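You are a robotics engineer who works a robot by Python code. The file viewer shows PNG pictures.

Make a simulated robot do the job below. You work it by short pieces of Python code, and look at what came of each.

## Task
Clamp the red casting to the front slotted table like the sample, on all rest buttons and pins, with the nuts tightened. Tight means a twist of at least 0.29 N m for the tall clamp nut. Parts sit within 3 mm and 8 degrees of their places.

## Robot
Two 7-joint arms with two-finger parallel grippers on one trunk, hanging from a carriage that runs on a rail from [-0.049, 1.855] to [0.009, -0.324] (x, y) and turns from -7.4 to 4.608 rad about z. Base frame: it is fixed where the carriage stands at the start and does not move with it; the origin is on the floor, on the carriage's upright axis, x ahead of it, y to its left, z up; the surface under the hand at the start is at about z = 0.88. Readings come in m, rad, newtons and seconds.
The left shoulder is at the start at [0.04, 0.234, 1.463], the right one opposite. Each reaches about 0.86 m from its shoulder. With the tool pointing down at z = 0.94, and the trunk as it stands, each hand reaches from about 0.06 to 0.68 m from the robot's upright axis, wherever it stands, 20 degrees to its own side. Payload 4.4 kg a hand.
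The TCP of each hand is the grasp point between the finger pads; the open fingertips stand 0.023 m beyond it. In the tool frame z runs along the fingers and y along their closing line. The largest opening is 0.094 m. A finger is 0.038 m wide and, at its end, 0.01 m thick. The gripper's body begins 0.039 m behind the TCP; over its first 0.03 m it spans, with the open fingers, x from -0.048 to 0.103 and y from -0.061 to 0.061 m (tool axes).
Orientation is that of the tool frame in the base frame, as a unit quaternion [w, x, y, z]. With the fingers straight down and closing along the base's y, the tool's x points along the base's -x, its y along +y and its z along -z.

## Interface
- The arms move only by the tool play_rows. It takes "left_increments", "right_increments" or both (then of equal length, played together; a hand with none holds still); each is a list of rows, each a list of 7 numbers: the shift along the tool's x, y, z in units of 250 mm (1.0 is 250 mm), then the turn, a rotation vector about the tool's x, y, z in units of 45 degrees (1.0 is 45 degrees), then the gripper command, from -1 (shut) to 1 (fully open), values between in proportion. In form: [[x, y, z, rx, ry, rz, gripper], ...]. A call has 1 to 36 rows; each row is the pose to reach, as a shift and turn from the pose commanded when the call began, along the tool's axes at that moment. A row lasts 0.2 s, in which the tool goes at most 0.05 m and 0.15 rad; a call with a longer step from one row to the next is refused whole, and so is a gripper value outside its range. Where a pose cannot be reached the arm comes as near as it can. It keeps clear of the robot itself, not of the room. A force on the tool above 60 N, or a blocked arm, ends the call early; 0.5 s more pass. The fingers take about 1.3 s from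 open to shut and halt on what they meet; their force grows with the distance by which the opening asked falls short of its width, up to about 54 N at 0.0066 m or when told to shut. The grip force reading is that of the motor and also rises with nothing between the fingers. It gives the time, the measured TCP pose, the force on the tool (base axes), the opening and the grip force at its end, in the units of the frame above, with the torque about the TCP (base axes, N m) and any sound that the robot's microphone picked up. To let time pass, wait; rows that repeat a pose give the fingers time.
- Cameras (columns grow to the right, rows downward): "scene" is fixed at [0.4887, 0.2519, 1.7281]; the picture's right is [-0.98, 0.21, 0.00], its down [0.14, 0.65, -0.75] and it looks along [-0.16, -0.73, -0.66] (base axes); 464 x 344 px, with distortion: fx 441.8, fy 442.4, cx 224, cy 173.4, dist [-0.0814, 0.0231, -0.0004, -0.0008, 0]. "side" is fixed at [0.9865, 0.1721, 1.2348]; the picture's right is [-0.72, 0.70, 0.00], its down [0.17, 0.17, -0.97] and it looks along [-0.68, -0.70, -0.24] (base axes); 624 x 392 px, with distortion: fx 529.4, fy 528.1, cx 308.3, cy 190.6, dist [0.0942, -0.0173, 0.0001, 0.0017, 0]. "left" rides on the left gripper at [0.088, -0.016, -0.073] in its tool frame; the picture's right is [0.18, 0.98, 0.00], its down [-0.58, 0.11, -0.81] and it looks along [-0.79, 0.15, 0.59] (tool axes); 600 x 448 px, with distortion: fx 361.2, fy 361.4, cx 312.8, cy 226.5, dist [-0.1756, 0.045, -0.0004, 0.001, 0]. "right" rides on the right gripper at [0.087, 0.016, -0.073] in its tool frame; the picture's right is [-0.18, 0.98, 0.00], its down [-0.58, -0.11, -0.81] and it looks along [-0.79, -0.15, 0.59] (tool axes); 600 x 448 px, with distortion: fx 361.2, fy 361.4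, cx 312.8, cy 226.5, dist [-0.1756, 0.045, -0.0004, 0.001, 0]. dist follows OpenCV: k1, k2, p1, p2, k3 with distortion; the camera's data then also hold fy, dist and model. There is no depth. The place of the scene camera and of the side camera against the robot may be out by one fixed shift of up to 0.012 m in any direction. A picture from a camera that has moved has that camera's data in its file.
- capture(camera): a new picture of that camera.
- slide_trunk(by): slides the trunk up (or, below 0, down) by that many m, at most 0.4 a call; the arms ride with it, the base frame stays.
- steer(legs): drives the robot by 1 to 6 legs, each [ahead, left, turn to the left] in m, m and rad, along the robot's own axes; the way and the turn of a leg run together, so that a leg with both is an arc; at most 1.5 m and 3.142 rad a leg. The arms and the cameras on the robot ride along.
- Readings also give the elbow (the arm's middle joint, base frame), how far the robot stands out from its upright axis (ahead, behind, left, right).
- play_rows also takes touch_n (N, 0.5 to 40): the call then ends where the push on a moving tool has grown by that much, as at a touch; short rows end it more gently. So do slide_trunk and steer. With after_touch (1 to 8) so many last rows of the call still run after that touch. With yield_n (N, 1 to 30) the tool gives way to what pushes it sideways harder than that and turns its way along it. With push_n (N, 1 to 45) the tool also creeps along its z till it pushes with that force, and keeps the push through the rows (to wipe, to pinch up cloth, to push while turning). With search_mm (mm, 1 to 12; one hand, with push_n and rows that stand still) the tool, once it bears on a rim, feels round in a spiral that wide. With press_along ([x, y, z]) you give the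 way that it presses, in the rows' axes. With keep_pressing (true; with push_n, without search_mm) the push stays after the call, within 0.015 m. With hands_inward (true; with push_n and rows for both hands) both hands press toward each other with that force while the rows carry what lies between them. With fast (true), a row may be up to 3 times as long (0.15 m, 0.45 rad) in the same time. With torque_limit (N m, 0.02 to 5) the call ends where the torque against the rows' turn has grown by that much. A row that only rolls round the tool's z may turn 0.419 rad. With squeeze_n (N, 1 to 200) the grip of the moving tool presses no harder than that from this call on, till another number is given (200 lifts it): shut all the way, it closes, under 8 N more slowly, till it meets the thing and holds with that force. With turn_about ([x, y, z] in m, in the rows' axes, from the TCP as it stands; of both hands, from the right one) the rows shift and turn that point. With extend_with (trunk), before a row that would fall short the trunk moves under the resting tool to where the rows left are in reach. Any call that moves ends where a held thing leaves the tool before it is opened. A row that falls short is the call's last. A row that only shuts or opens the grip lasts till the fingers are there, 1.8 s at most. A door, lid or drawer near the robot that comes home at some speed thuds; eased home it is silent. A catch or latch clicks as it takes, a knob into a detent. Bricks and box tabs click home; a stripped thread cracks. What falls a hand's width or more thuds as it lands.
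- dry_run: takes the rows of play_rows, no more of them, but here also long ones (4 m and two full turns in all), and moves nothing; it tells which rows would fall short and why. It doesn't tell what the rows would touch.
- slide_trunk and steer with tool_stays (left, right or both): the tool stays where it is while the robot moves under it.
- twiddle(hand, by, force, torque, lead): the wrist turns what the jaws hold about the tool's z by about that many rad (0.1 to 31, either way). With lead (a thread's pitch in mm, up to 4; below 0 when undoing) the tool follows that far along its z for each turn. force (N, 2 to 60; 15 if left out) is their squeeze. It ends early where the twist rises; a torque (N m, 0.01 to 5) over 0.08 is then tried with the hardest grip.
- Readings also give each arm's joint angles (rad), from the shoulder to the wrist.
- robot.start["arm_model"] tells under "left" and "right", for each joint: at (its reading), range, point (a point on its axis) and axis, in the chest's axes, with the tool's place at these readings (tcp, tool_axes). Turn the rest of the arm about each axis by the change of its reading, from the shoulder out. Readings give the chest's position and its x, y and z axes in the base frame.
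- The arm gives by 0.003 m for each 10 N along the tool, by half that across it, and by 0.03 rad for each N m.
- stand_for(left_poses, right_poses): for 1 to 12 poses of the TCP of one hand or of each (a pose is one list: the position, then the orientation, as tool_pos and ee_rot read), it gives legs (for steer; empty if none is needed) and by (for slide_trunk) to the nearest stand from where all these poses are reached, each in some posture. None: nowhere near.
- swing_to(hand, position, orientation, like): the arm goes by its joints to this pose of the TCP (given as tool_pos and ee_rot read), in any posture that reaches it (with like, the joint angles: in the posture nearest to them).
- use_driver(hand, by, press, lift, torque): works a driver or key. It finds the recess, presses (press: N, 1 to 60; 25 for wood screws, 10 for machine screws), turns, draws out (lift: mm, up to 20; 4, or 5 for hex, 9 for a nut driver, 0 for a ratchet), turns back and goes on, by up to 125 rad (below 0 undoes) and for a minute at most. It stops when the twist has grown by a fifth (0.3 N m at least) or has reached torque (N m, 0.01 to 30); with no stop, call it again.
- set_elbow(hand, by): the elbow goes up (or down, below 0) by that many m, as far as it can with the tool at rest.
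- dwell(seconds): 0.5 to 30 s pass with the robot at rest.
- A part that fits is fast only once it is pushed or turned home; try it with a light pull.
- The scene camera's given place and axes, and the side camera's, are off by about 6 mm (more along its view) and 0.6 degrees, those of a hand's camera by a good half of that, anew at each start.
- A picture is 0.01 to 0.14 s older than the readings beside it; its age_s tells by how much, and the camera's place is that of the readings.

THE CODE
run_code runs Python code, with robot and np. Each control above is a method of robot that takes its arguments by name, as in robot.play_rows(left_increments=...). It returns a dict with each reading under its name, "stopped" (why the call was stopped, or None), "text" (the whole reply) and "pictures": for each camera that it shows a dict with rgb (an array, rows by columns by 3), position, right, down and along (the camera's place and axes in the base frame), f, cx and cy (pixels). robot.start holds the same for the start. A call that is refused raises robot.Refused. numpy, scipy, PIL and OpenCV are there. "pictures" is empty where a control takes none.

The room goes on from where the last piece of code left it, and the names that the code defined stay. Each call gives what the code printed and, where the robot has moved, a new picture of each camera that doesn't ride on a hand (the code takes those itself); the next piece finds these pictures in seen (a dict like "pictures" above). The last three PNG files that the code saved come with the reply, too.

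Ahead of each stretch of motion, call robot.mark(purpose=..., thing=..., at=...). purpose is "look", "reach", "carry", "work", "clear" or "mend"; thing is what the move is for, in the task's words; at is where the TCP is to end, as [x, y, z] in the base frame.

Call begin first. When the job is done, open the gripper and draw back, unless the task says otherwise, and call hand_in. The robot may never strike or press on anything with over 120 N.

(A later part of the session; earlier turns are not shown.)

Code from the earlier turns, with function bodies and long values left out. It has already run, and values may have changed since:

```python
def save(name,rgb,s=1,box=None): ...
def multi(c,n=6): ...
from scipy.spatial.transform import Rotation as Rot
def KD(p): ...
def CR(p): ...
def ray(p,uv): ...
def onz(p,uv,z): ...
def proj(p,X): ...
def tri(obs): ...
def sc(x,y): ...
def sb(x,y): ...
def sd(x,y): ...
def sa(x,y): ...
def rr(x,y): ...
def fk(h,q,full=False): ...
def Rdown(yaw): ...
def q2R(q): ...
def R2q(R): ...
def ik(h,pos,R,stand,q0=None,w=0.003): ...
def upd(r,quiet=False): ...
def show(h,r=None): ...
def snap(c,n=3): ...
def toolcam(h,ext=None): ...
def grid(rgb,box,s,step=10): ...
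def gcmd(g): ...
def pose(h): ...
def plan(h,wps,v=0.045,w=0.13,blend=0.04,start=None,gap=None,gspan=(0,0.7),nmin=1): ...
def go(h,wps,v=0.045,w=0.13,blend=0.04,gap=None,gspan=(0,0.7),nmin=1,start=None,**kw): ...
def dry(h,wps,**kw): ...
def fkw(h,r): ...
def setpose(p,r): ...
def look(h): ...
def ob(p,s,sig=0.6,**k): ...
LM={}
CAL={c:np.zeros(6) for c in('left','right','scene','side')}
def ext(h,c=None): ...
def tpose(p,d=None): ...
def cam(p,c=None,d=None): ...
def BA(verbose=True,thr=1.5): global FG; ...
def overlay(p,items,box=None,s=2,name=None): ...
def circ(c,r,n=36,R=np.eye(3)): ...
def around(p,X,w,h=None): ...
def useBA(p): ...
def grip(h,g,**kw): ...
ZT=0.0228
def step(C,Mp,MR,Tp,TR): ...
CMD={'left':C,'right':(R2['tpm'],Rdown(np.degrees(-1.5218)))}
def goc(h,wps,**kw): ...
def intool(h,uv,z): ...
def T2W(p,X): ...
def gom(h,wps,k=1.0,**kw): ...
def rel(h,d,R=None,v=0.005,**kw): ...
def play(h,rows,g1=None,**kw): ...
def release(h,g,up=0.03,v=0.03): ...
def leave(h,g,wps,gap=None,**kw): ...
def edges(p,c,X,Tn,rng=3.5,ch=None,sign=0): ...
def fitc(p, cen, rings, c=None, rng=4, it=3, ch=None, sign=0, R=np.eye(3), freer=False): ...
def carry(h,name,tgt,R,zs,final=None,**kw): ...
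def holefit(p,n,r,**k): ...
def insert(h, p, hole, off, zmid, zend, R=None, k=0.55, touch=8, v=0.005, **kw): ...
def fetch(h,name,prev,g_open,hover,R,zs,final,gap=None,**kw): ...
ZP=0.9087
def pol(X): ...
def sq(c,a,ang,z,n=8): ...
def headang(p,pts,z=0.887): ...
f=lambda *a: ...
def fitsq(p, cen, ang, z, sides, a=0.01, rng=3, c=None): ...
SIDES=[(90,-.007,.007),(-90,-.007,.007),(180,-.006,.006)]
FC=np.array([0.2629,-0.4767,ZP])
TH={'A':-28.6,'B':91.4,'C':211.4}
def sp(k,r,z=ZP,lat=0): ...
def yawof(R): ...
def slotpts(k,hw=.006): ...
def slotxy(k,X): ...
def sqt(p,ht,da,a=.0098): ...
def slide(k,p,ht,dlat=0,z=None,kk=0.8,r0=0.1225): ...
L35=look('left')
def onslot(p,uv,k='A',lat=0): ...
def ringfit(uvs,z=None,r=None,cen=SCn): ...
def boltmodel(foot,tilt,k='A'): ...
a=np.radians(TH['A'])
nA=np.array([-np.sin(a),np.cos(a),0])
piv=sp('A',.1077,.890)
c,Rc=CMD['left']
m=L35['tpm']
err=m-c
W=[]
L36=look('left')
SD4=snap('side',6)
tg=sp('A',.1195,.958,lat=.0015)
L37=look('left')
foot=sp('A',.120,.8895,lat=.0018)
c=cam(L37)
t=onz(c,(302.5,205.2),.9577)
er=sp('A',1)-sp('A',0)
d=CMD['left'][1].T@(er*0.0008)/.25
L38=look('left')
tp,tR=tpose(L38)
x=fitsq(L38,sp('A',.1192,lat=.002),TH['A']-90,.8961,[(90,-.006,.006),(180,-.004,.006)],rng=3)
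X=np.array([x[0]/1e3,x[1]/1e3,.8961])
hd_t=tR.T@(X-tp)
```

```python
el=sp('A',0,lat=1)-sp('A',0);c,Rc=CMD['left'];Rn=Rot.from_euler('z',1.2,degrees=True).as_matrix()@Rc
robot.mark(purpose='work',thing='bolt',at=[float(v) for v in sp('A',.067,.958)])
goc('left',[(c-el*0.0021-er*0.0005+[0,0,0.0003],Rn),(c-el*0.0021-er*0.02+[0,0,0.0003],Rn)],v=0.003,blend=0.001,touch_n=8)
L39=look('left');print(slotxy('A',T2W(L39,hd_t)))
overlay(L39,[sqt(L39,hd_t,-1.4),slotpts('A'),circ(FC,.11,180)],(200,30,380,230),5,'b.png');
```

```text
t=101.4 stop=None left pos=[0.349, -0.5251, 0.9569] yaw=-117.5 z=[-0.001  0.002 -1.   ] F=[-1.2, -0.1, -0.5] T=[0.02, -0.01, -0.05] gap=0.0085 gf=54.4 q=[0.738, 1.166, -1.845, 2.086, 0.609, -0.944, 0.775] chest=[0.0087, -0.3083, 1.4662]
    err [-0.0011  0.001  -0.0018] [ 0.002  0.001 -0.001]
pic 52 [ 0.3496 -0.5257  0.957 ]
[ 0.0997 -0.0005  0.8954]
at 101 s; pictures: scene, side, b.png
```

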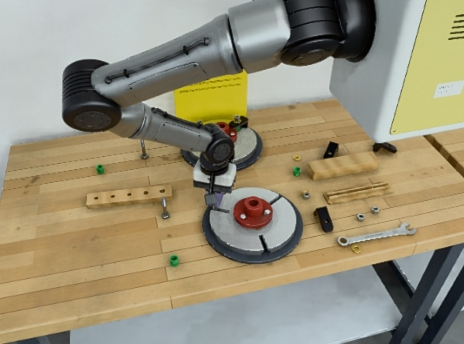

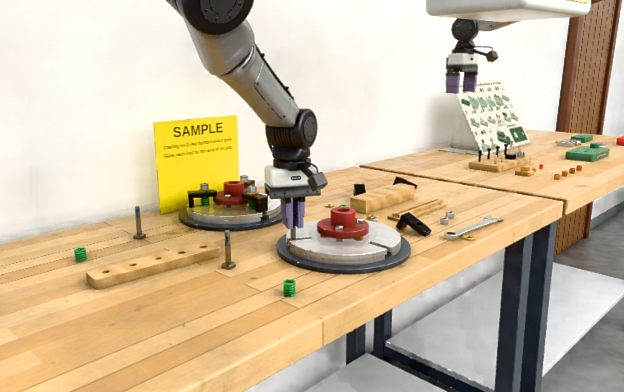

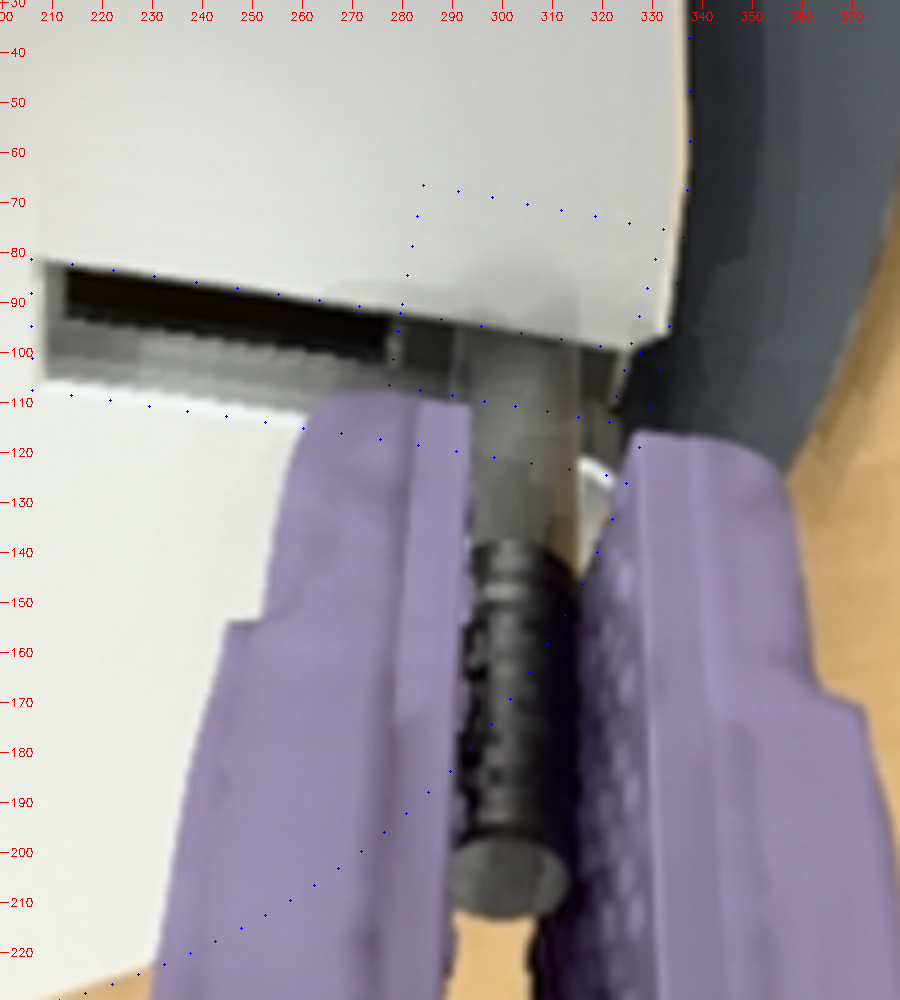

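```python
rel('left',-er*0.038+el*0.0003+[0,0,0.0005],v=0.005,touch_n=6)
L40=look('left');print(slotxy('A',T2W(L40,hd_t)))
overlay(L40,[sqt(L40,hd_t,-1.4),slotpts('A')],(200,30,380,230),5,'b.png');
```

```text
t=104.0 stop=stopped in row 10 (left hand): the force on the tool changed by as much as was asked; the commanded pose now lies on the row's line, as far along as the tool got left pos=[0.3218, -0.5093, 0.9586] yaw=-117.6 z=[ 0.005 -0.004 -1.   ] F=[0.7, -2.5, -0.3] T=[-0.15, -0.03, -0.02] gap=0.0085 gf=53.8 q=[0.688, 1.119, -1.834, 2.136, 0.525, -1.023, 0.871] chest=[0.0089, -0.3087, 1.4662]
    err [ 0.0004  0.0008 -0.0005] [-0.004 -0.005 -0.003]
pic 53 [ 0.3216 -0.5098  0.9581]
[ 0.068  -0.0001  0.8964]
at 104 s; pictures: scene, side, b.png
```

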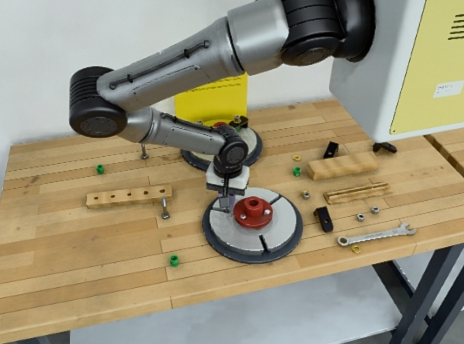

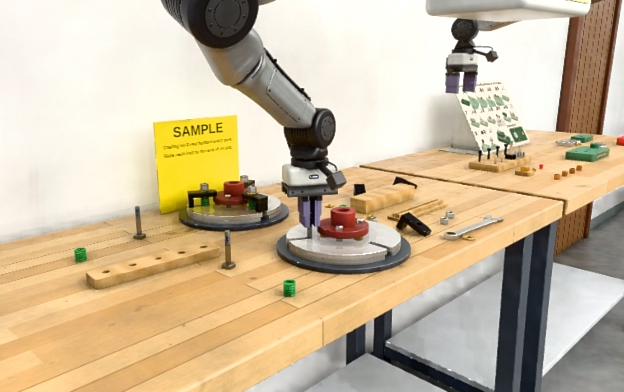

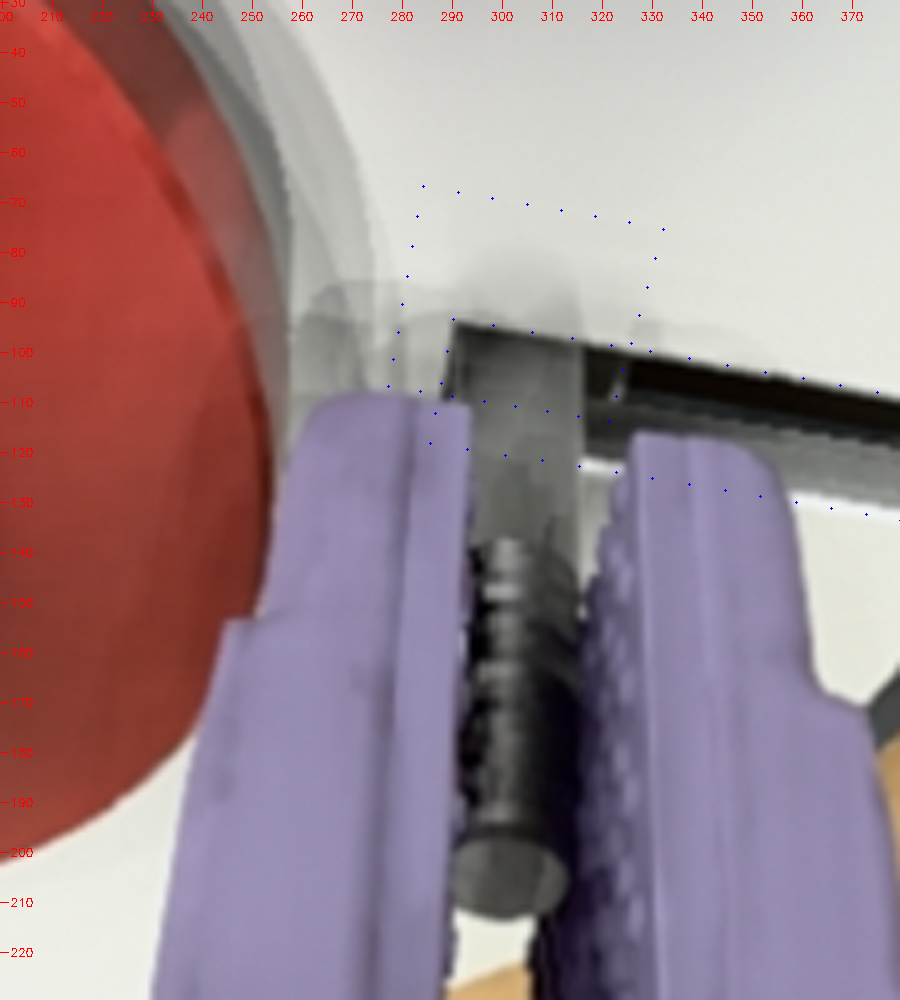

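```python
b=LM['bolt2top']
fetch('left','bolt','bolt',0.022,(b[0],b[1],0.983),Rdown(-166.5),1.0,(b[0],b[1],0.949),gap=0.026,blend=0.012)
L41=look('left')
x=fitsq(L41,b,-166.5,.8868,SIDES,rng=4)
t=fitc(L41,b,[(-.001,.005,100,280)],rng=4)
overlay(L41,[circ(t,.004),sq(x[:2]/1e3,x[3]/1e3,x[2],.8868)],(230,10,380,190),5,'a.png');
```

```text
t=105.0 stop=None left pos=[0.3208, -0.5087, 0.9592] yaw=-117.3 z=[ 0.001 -0.002 -1.   ] F=[-0.1, 0.3, 0.2] T=[0.01, 0.0, 0.02] gap=0.0229 gf=0.1 q=[0.688, 1.122, -1.834, 2.14, 0.531, -1.019, 0.871] chest=[0.0088, -0.3083, 1.4662]
    err [-0.0006  0.0014  0.0001] [-0.002 -0.001  0.001]
t=107.5 stop=None left pos=[0.4778, -0.5531, 0.9823] yaw=-166.2 z=[ 0.    -0.002 -1.   ] F=[-0.1, -0.8, -0.8] T=[0.05, -0.02, -0.01] gap=0.0268 gf=0.1 q=[0.894, 1.379, -1.888, 1.925, 0.941, -0.744, -0.529] chest=[0.0088, -0.3084, 1.4662]
    err [-0.0005  0.0005 -0.0007] [-0.002 -0.     0.005]
pic 54 [ 0.478  -0.5531  0.9818]
   sq [ 479.85 -554.7  -165.88    9.47] rms 0.19
   fit [ 0.4799 -0.554   0.9484] dr 0.00 rms 0.77 uv [305.8 133.8]
at 107 s; pictures: scene, side, a.png
```

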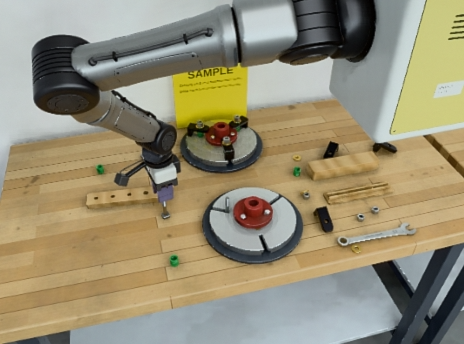

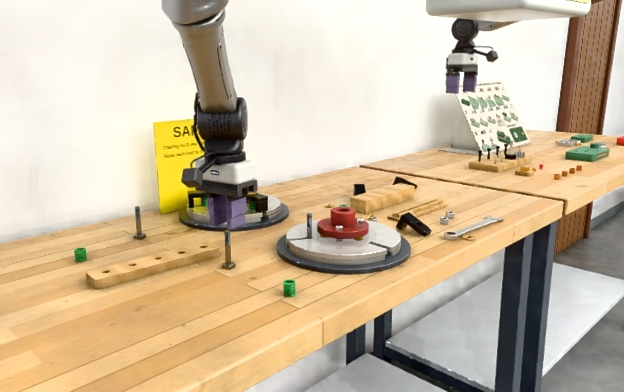

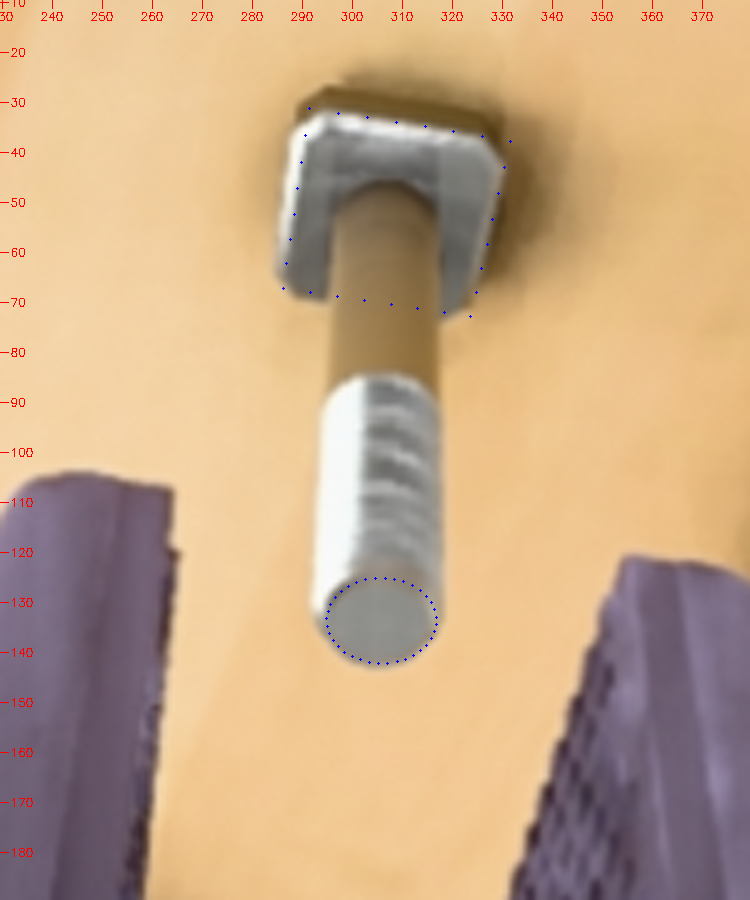

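```python
ob(L41,1,.5,bolt2top=(305.4,133.8));BA(False);useBA(L41);b=LM['bolt2top'];print(b,CAL['left'])
gom('left',[((b[0],b[1],b[2]+ZT-0.022),Rdown(-166.3))],k=0.8,v=0.02,gap=0.02)
grip('left',0.0,squeeze_n=200)
L42=look('left');x=fitsq(L42,b,x[2],.8868,SIDES,rng=4)
tp,tR=tpose(L42);hd_t=tR.T@(np.array([x[0]/1e3,x[1]/1e3,.8868])-tp);dang=x[2]-yawof(tR);zpick=tp[2];print(hd_t,dang,zpick)
overlay(L42,[sq(x[:2]/1e3,x[3]/1e3,x[2],.8868)],(250,40,360,220),4,'a.png');
Rt=Rdown(TH['B']-270-dang);tg=sp('B',.1245);tg[2]=zpick+0.013
c=CMD['left'][0];W=[((c[0],c[1],0.99),None),((0.36,-0.40,0.99),Rt),((tg[0],tg[1],0.982),Rt),(tg,Rt)]
dry('left',W,start=CMD['left'],blend=0.03)
```

```text
FG [0.001  0.0186 0.0228] chi 105.7 203
[ 0.479  -0.554   0.9478] [-0.0015  0.0039  0.0032 -0.0036 -0.0057  0.0011]
t=108.7 stop=None left pos=[0.4798, -0.5505, 0.9506] yaw=-166.2 z=[ 0.    -0.002 -1.   ] F=[-0.1, -0.4, 0.0] T=[0.01, -0.02, 0.03] gap=0.02 gf=0.2 q=[0.906, 1.314, -1.969, 1.841, 0.916, -0.672, -0.492] chest=[0.0084, -0.3078, 1.4645]
    err [0.0004 0.004  0.0012] [-0.002 -0.     0.001]
t=109.7 stop=None left pos=[0.4798, -0.5506, 0.9506] yaw=-166.2 z=[ 0.    -0.002 -1.   ] F=[-0.5, 0.4, 0.2] T=[-0.03, -0.01, -0.01] gap=0.0084 gf=54.5 q=[0.906, 1.314, -1.969, 1.843, 0.916, -0.672, -0.492] chest=[0.0084, -0.3079, 1.4645]
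    err [0.0004 0.0039 0.0012] [-0.002 -0.     0.001]
pic 55 [ 0.4797 -0.5515  0.9502]
   sq [ 478.65 -553.7  -167.26   11.1 ] rms 0.24
[-0.0015  0.0019  0.0634] -0.9834890256553876 0.9501898805210137
10 every row is in reach
at 110 s; pictures: scene, side, a.png
```

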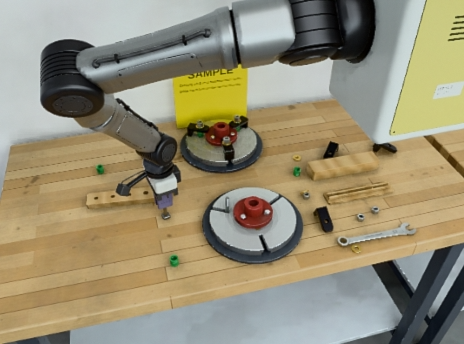

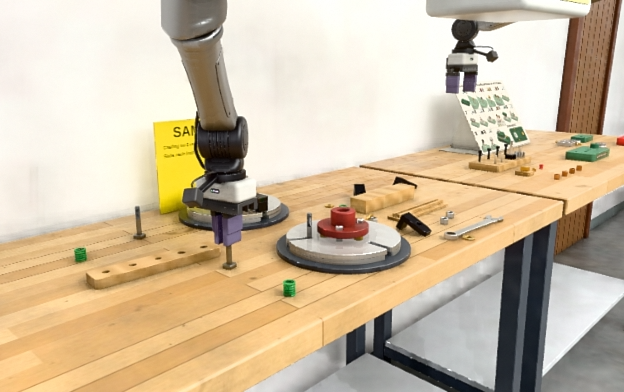

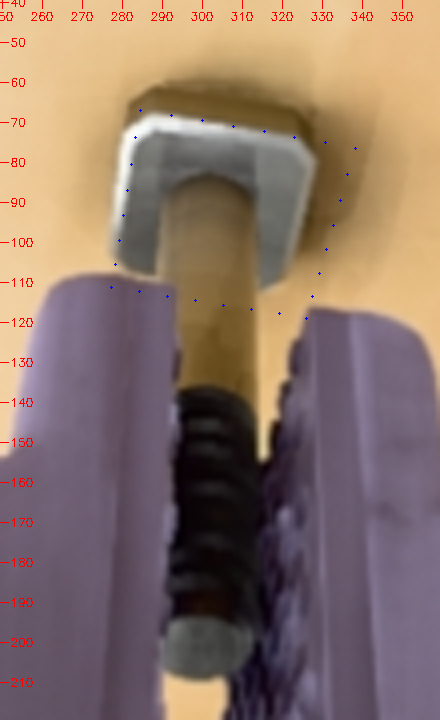

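```python
def heldhead(p,ang):
    tp,tR=tpose(p);X0=tp+tR@[0,0,tp[2]-.8868]
    x=fitsq(p,X0,ang,.8868,SIDES,rng=3.5);return tR.T@(np.array([x[0]/1e3,x[1]/1e3,.8868])-tp),x[2]-yawof(tR)
hd_t,dang=heldhead(L42,-166);print(hd_t,dang)
assert abs(hd_t[1])<0.0008 and abs(dang)<4
Rt=Rdown(TH['B']-270-dang);tg=sp('B',.1255)-Rt@hd_t;tg[2]=zpick+0.0145
robot.mark(purpose='carry',thing='bolt',at=[float(v) for v in sp('B',.068,zpick+.0095)])
c=CMD['left'][0];W=[((c[0],c[1],0.99),None),((0.36,-0.39,0.99),Rt),((tg[0],tg[1],0.984),Rt),(tg,Rt)]
goc('left',W,blend=0.03,v=0.04)
L43=look('left');print(slotxy('B',T2W(L43,hd_t)))
overlay(L43,[slotpts('B'),sqt(L43,hd_t,dang),circ(FC,.11,180)],(230,20,460,170),6,'a.png');
```

```text
sq [ 479.89 -551.68 -166.21    9.46] rms 0.30
[0.0001 0.0002 0.0634] 0.07030769511018775
t=112.4 stop=None left pos=[0.2575, -0.3516, 0.966] yaw=-178.4 z=[ 0.002  0.    -1.   ] F=[-0.7, -0.5, -0.6] T=[0.02, -0.01, -0.02] gap=0.0084 gf=54.3 q=[0.456, 1.012, -2.054, 2.327, 0.038, -1.253, 0.216] chest=[0.0071, -0.3079, 1.4654]
    err [-0.0022 -0.0006  0.0013] [ 0.    -0.002  0.005]
pic 56 [ 0.2565 -0.3512  0.9655]
[0.1254 0.0031 0.9021]
at 112 s; pictures: scene, side, a.png
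```

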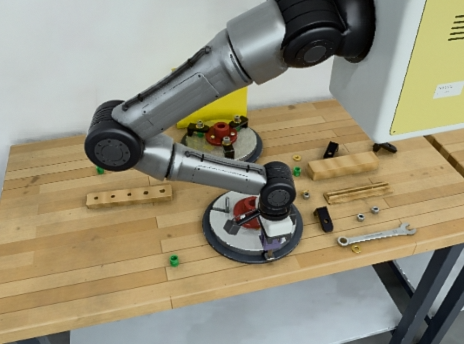

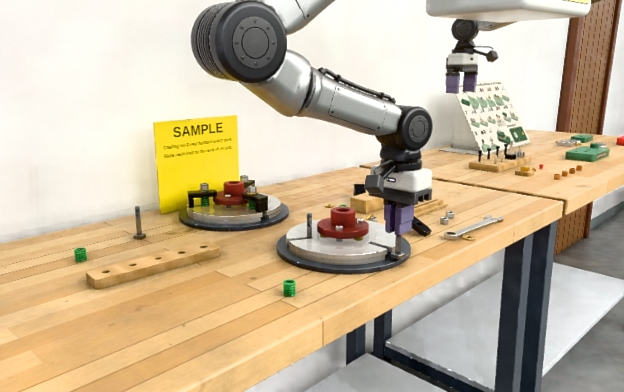

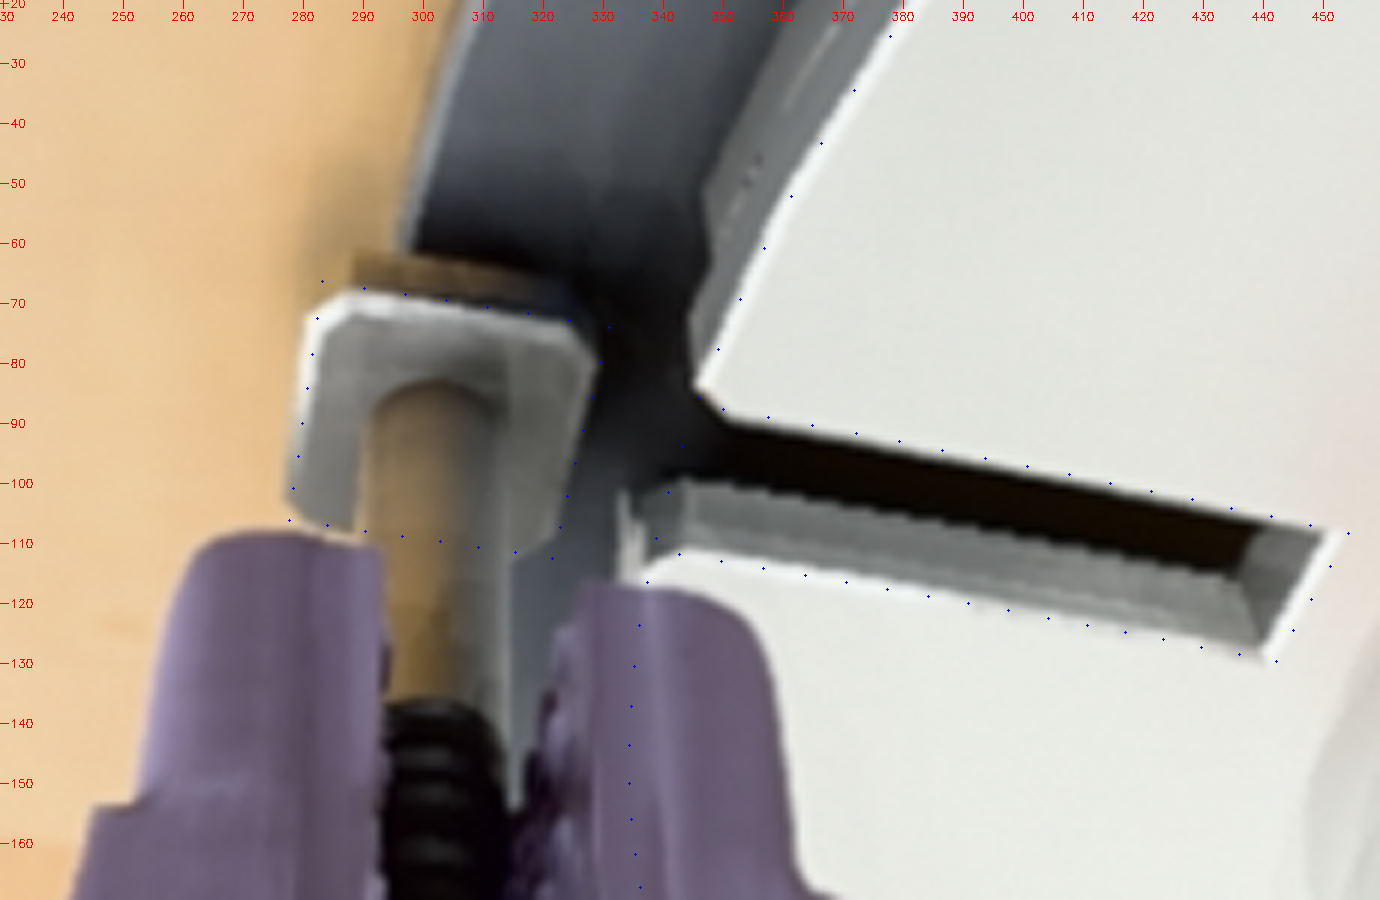

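```python
def tomouth(k,p,ht,kk=0.6,r=.1215,z=.8960):
    useBA(p);tp,tR=tpose(p)
    gom('left',[(sp(k,r+.001,z+.001)-tR@ht,None),(sp(k,r,z)-tR@ht,None)],k=kk,v=0.003,blend=0.002,touch_n=4)
    q=look('left');print(slotxy(k,T2W(q,ht)));return q
L44=tomouth('B',L43,hd_t)
overlay(L44,[slotpts('B'),sqt(L44,hd_t,dang),circ(FC,.11,180)],(250,40,460,160),6,'a.png');
```

```text
t=114.0 stop=stopped in row 5 (left hand): the force on the tool changed by as much as was asked; the commanded pose now lies on the row's line, as far along as the tool got left pos=[0.2602, -0.3533, 0.9604] yaw=-178.4 z=[ 0.  0. -1.] F=[-0.9, -0.4, -0.7] T=[-0.02, 0.01, -0.03] gap=0.0084 gf=54.1 q=[0.456, 1.014, -2.051, 2.311, 0.038, -1.234, 0.213] chest=[0.0072, -0.3079, 1.4653]
    err [-0.0013  0.0001 -0.0001] [-0.     0.     0.005]
pic 57 [ 0.2594 -0.3526  0.9611]
[0.1239 0.0003 0.8977]
at 114 s; pictures: scene, side, a.png
```

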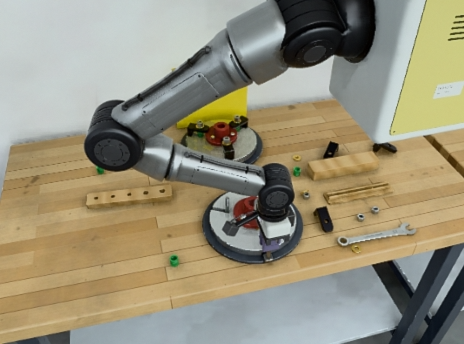

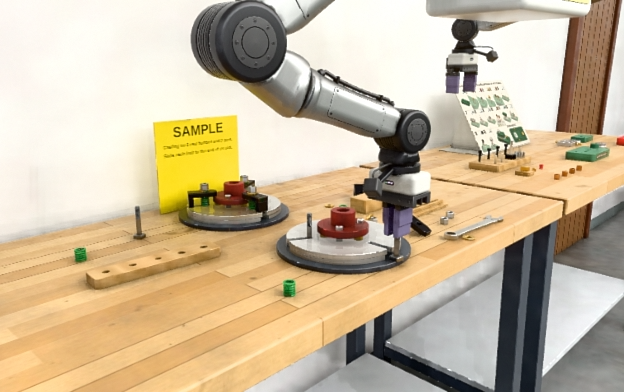

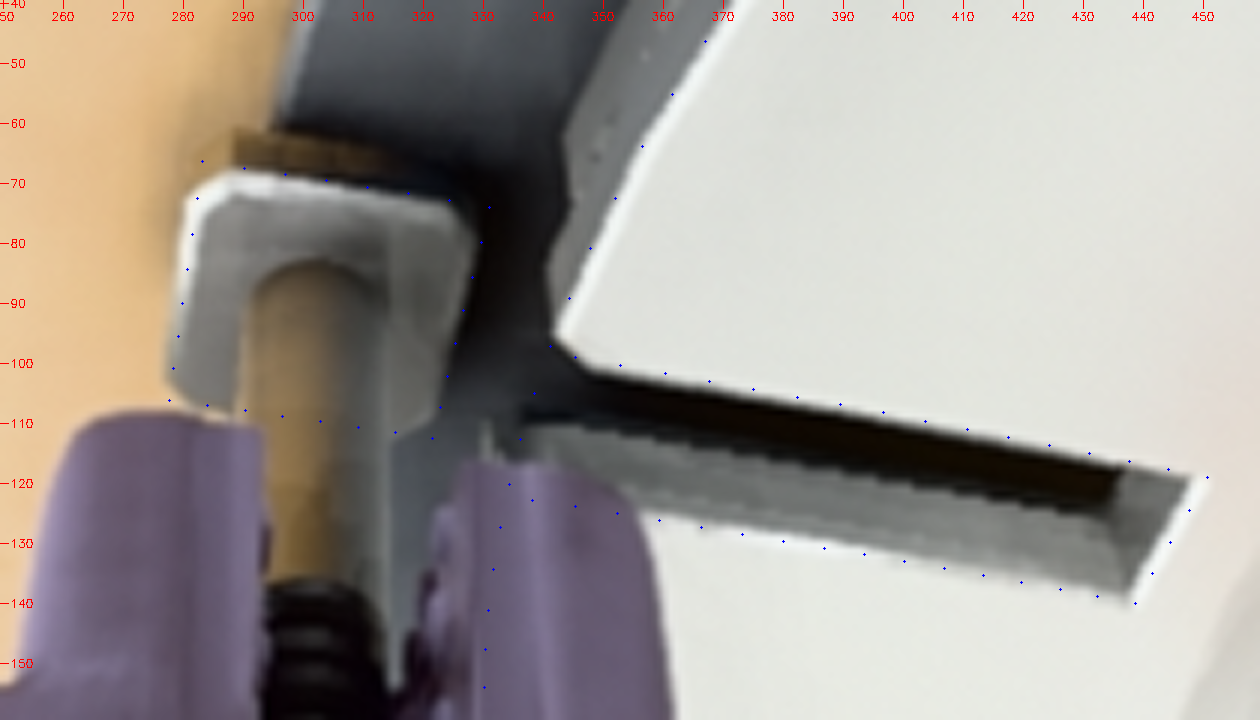

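```python
def slidein(k,p,ht,dz=-0.0006):
    s=slotxy(k,T2W(p,ht));er=sp(k,1)-sp(k,0);el=sp(k,0,lat=1)-sp(k,0);c,Rc=CMD['left']
    robot.mark(purpose='work',thing='bolt',at=[float(v) for v in sp(k,.068,c[2])])
    d=-el*s[1]*0.7+[0,0,dz]
    goc('left',[(c+d-er*0.003,None),(c+d-er*(s[0]-0.061),None)],v=0.0045,blend=0.001,touch_n=6)
    q=look('left');print(slotxy(k,T2W(q,ht)));return q
L45=slidein('B',L44,hd_t)
overlay(L45,[slotpts('B'),sqt(L45,hd_t,dang)],(200,40,420,220),5,'a.png');
```

```text
t=115.5 stop=stopped in row 5 (left hand): the force on the tool changed by as much as was asked; the commanded pose now lies on the row's line, as far along as the tool got left pos=[0.2607, -0.3608, 0.9605] yaw=-178.3 z=[ 0.    -0.002 -1.   ] F=[0.2, -1.3, 2.9] T=[-0.05, -0.02, 0.04] gap=0.0084 gf=53.8 q=[0.466, 1.019, -2.042, 2.309, 0.058, -1.227, 0.201] chest=[0.0073, -0.308, 1.4653]
    err [-0.0012 -0.      0.0006] [-0.002 -0.     0.007]
pic 58 [ 0.2606 -0.3596  0.9603]
[ 0.1168 -0.0007  0.8969]
at 115 s; pictures: scene, side, a.png
```

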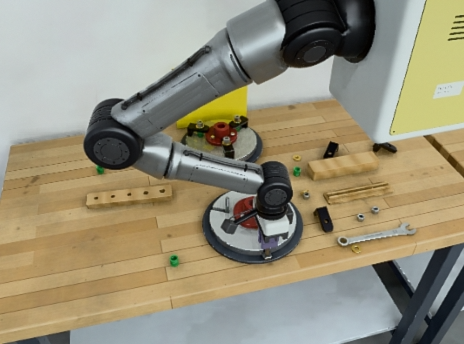

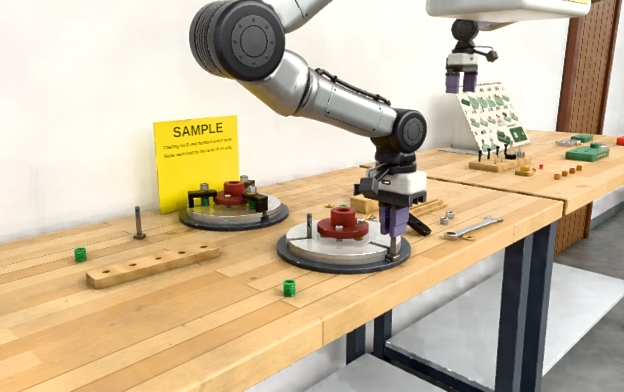

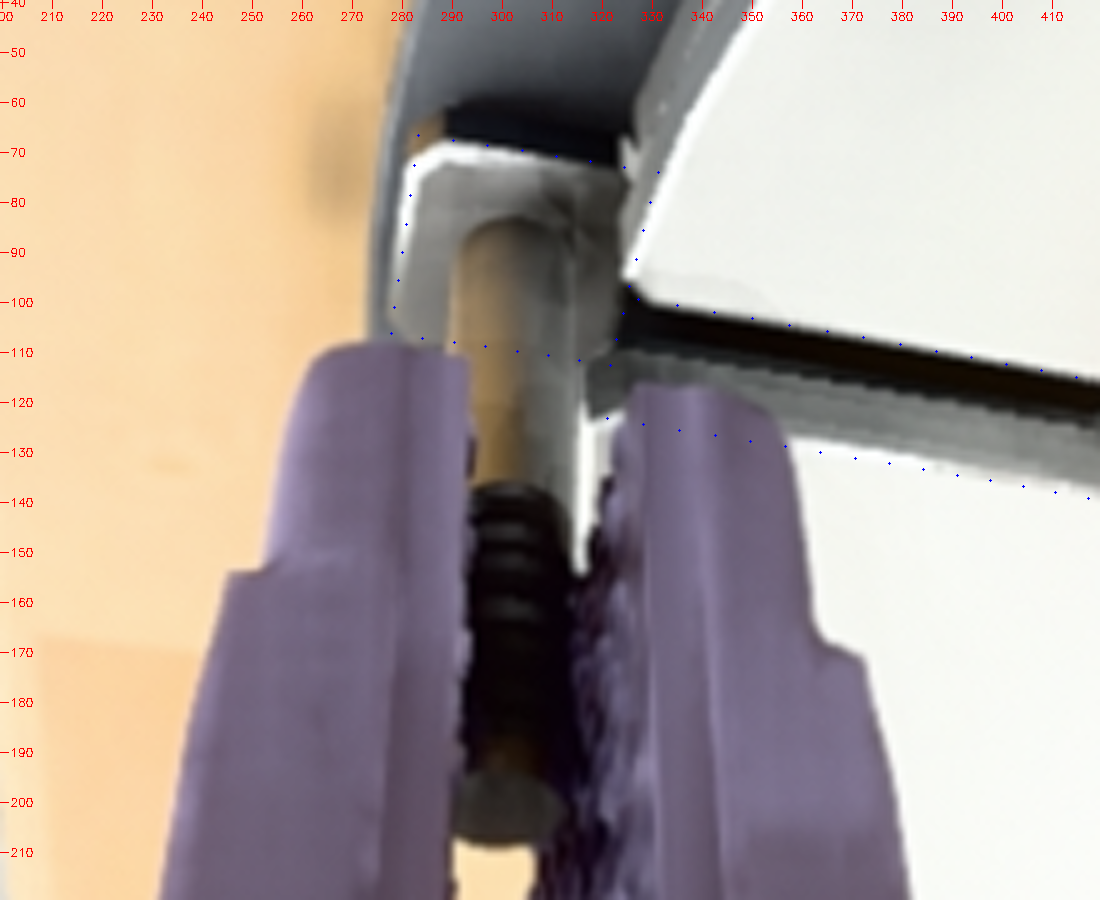

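```python
c=cam(L44)
print(slotxy('B',onz(c,(343.3,62),.8897)),slotxy('B',onz(c,(344.3,73.5),.899)),slotxy('B',onz(c,(341,83),.899)),slotxy('B',onz(c,(348,101.5),ZP)),slotxy('B',onz(c,(400,132),ZP)),slotxy('B',onz(c,(400,110.5),ZP)))
c=cam(L43)
print(slotxy('B',onz(c,(346.5,51),.8897)),slotxy('B',onz(c,(347.7,63),.899)),slotxy('B',onz(c,(344,72),.899)),slotxy('B',onz(c,(351,89.3),ZP)),slotxy('B',onz(c,(400,120.5),ZP)),slotxy('B',onz(c,(400,98),ZP)))
q=dict(L45);q['rgb']=(255*(L45['rgb']/255)**0.5).astype(np.uint8)
overlay(q,[[sp('B',.109,z,l) for z in(.8897,.899) for l in(-.012,-.011,-.01)]],(290,50,350,130),12,'a.png');
```

```text
[ 0.1091 -0.0116  0.8897] [ 0.1092 -0.0116  0.899 ] [ 0.1095 -0.007   0.899 ] [ 0.1067 -0.0051  0.9087] [0.0806 0.0054 0.9087] [ 0.0847 -0.0053  0.9087]
[ 0.1097 -0.0119  0.8897] [ 0.1097 -0.0113  0.899 ] [ 0.1102 -0.007   0.899 ] [ 0.1075 -0.0054  0.9087] [0.0824 0.0054 0.9087] [ 0.0866 -0.0056  0.9087]
at 115 s; pictures: a.png
```

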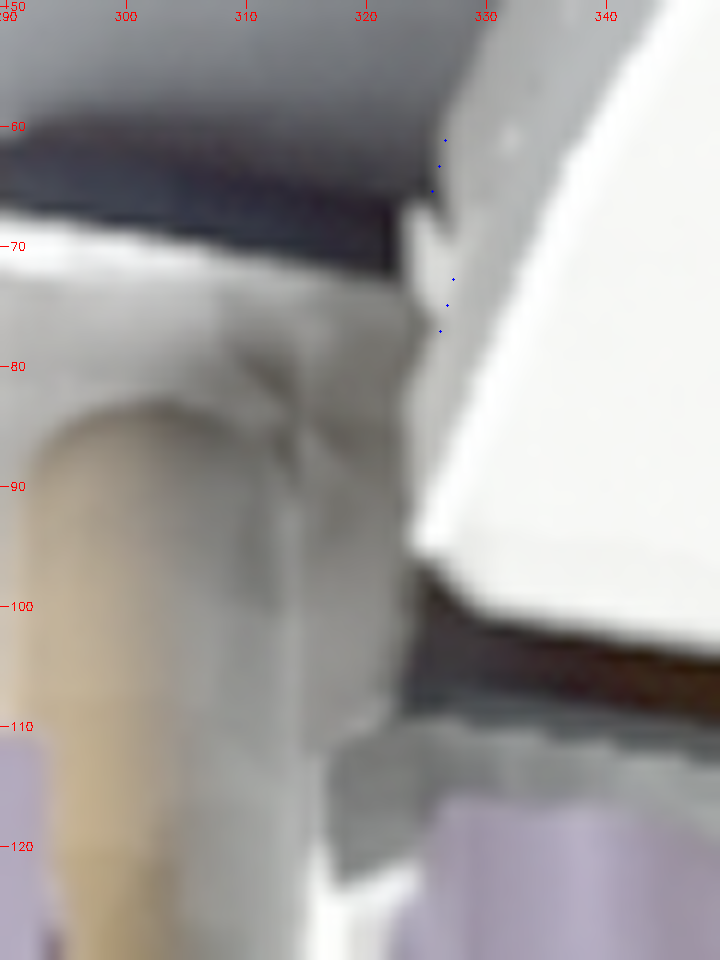

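```python
er=sp('B',1)-sp('B',0);el=sp('B',0,lat=1)-sp('B',0);c,Rc=CMD['left'];d=el*0.0009+[0,0,0.0009]
goc('left',[(c+d-er*0.001,None),(c+d-er*0.055,None)],v=0.004,blend=0.001,touch_n=7)
L46=look('left');print(slotxy('B',T2W(L46,hd_t)))
overlay(L46,[slotpts('B'),sqt(L46,hd_t,dang)],(200,40,420,220),5,'a.png');
```

```text
t=119.5 stop=stopped in row 16 (left hand): the force on the tool changed by as much as was asked; the commanded pose now lies on the row's line, as far along as the tool got left pos=[0.261, -0.4082, 0.9611] yaw=-178.4 z=[ 0.004  0.012 -1.   ] F=[1.1, 3.0, 0.1] T=[0.18, -0.01, -0.05] gap=0.0084 gf=54.9 q=[0.569, 1.016, -1.983, 2.283, 0.237, -1.196, 0.108] chest=[0.0072, -0.3076, 1.4653]
    err [-0.0012 -0.      0.0003] [ 0.012 -0.004  0.005]
pic 59 [ 0.2616 -0.4091  0.9607]
[ 0.0682 -0.0008  0.8973]
at 119 s; pictures: scene, side, a.png
```

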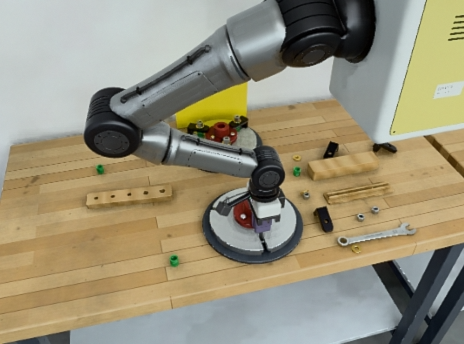

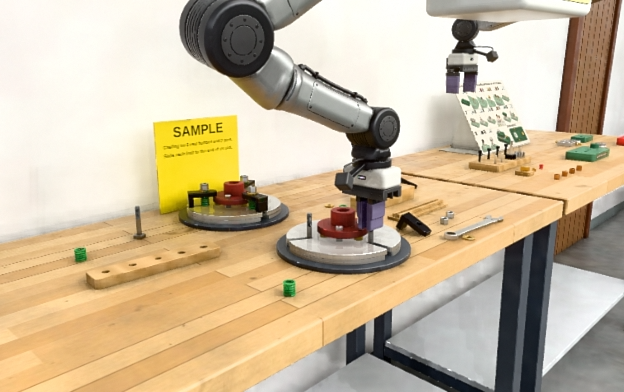

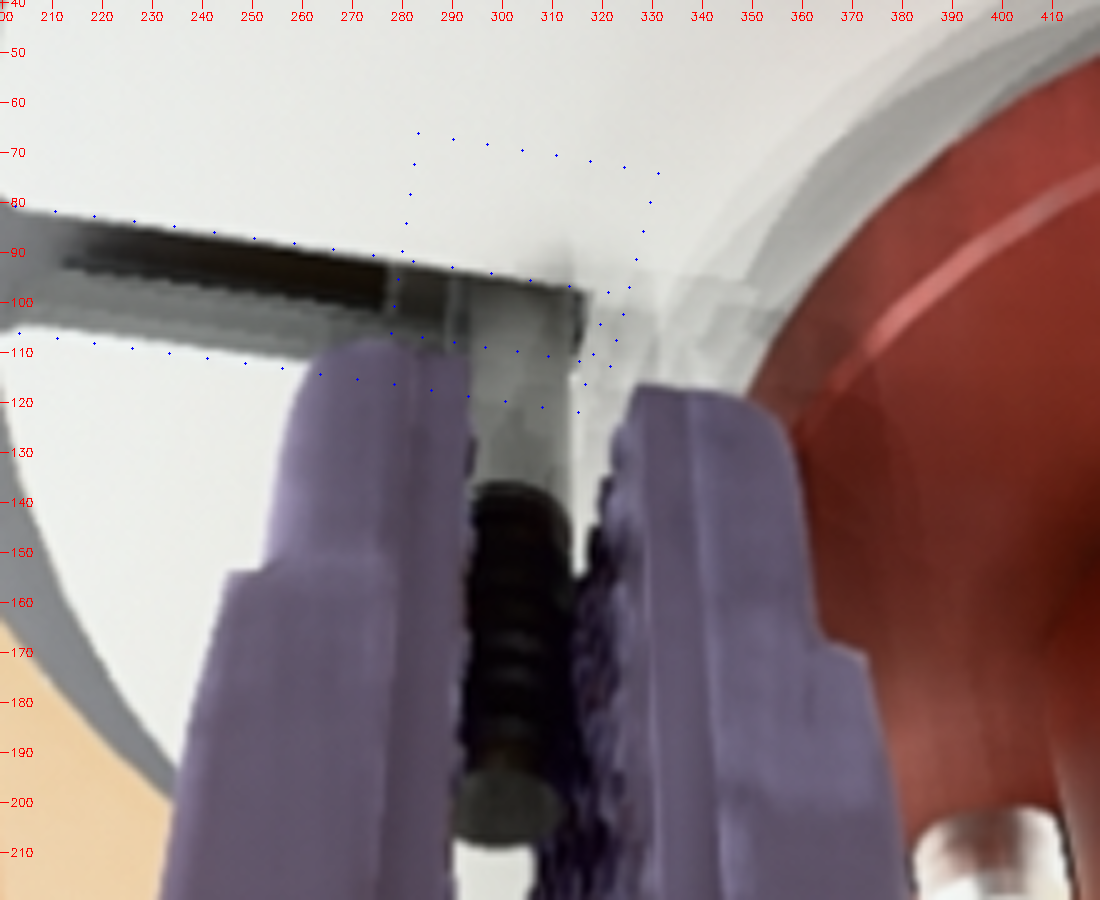

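```python
b=LM['bolt1top']
fetch('left','bolt','bolt',0.022,(b[0],b[1],0.983),Rdown(-57),1.005,(b[0],b[1],0.949),gap=0.028,blend=0.015)
L47=look('left')
t=fitc(L47,b,[(-.001,.005,230,370),(0,.004,80,160)],rng=7)
x=fitsq(L47,t,-57,.8868,SIDES,rng=4)
overlay(L47,[circ(t,.004),sq(x[:2]/1e3,x[3]/1e3,x[2],.8868)],(230,10,380,190),5,'a.png');
```

```text
t=120.2 stop=None left pos=[0.2615, -0.4121, 0.9605] yaw=-178.4 z=[ 0.002  0.002 -1.   ] F=[0.6, -1.0, -0.1] T=[0.02, 0.05, -0.02] gap=0.0224 gf=0.1 q=[0.567, 1.018, -1.983, 2.283, 0.229, -1.192, 0.11] chest=[0.0071, -0.3078, 1.4653]
    err [-0.0007 -0.0039 -0.0003] [ 0.002 -0.002  0.005]
t=124.7 stop=None left pos=[0.5113, -0.8201, 0.9835] yaw=-57.1 z=[ 0.001  0.002 -1.   ] F=[0.9, -0.7, 0.4] T=[-0.02, 0.0, -0.01] gap=0.0277 gf=0.1 q=[0.937, 0.871, -1.45, 1.04, 1.393, -1.052, 0.717] chest=[0.0072, -0.3079, 1.4655]
    err [-0.001  -0.004   0.0005] [ 0.002 -0.001 -0.002]
pic 60 [ 0.5118 -0.82    0.9829]
   fit [ 0.5128 -0.8174  0.9468] dr 0.00 rms 0.62 uv [308.1 129.2]
   sq [ 512.52 -817.37  -61.96   10.07] rms 0.32
at 125 s; pictures: scene, side, a.png
```

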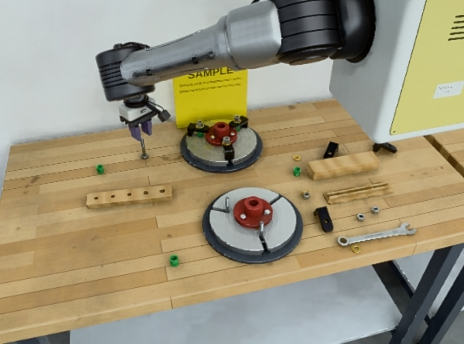

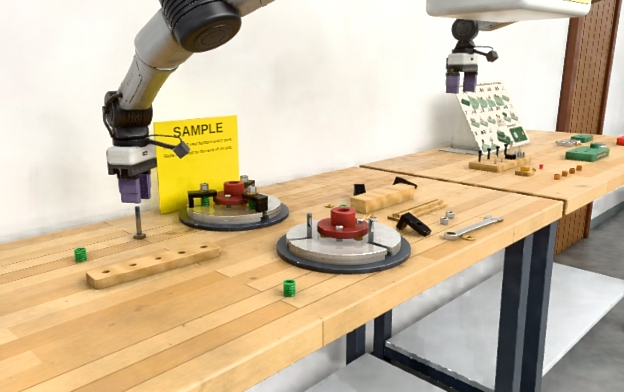

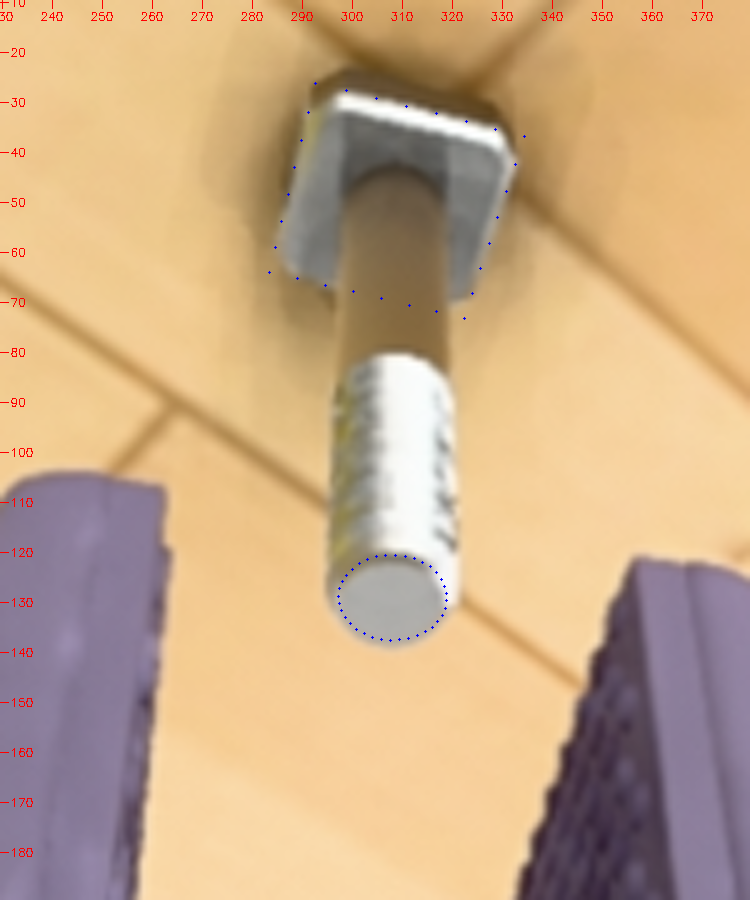

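```python
CMD['left']=(CMD['left'][0]+[-0.0006,-0.004,0],CMD['left'][1])
b=onz(cam(L47),(308,130),.9478);print(b)
gom('left',[((b[0],b[1],b[2]+ZT-0.022),Rdown(-62))],k=0.8,v=0.015,gap=0.02)
grip('left',0.0,squeeze_n=200)
L48=look('left');hd_t,dang=heldhead(L48,-62);zpick=L48['tpm'][2];print(hd_t,dang,zpick)
overlay(L48,[sqt(L48,hd_t,dang)],(250,40,360,220),4,'b.png');
assert abs(hd_t[1])<0.001 and abs(dang)<4
Rt=Rdown(TH['C']-270-dang);tg=sp('C',.127)-Rt@hd_t;tg[2]=zpick+0.0155
robot.mark(purpose='carry',thing='bolt',at=[float(v) for v in sp('C',.068,zpick+.0097)])
c=CMD['left'][0];W=[((c[0],c[1],0.995),None),((0.41,-0.665,0.995),None),((0.215,-0.615,0.995),Rt),((tg[0],tg[1],0.988),Rt),(tg,Rt)]
goc('left',W,blend=0.05,v=0.042)
L49=look('left');print(slotxy('C',T2W(L49,hd_t)))
overlay(L49,[slotpts('C'),sqt(L49,hd_t,dang),circ(FC,.11,180)],(230,20,460,170),6,'a.png');
```

```text
[ 0.5124 -0.8171  0.9478]
t=126.2 stop=None left pos=[0.5136, -0.817, 0.946] yaw=-61.6 z=[ 0.002  0.003 -1.   ] F=[0.3, -0.8, 0.3] T=[-0.02, -0.01, 0.02] gap=0.0206 gf=0.1 q=[0.887, 0.806, -1.44, 0.918, 1.407, -0.998, 0.574] chest=[0.0071, -0.3079, 1.4655]
    err [ 0.0012  0.0001 -0.0026] [ 0.003 -0.002  0.007]
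t=126.9 stop=None left pos=[0.5136, -0.817, 0.9459] yaw=-62.3 z=[ 0.002  0.003 -1.   ] F=[0.1, 0.9, 0.7] T=[0.03, -0.01, -0.01] gap=0.0089 gf=53.8 q=[0.887, 0.805, -1.44, 0.916, 1.407, -0.997, 0.565] chest=[0.0072, -0.3078, 1.4655]
    err [ 0.0012  0.0001 -0.0027] [ 0.003 -0.002 -0.005]
pic 61 [ 0.5133 -0.8167  0.9459]
   sq [ 513.47 -816.5   -62.83    9.91] rms 0.40
[-0.      0.0001  0.0591] -0.6445631869272361 0.9458709259403584
t=130.4 stop=None left pos=[0.1504, -0.5416, 0.9606] yaw=-58.1 z=[-0.001 -0.002 -1.   ] F=[-0.3, -0.4, -0.7] T=[-0.02, 0.01, -0.02] gap=0.0089 gf=54.5 q=[0.592, 0.682, -1.644, 2.084, 0.552, -1.395, 2.039] chest=[0.0071, -0.3078, 1.4649]
    err [-0.004   0.0013 -0.0008] [-0.002  0.001 -0.002]
pic 62 [ 0.1506 -0.5418  0.9604]
[ 0.1298 -0.0029  0.9014]
at 130 s; pictures: scene, side, b.png, a.png
```

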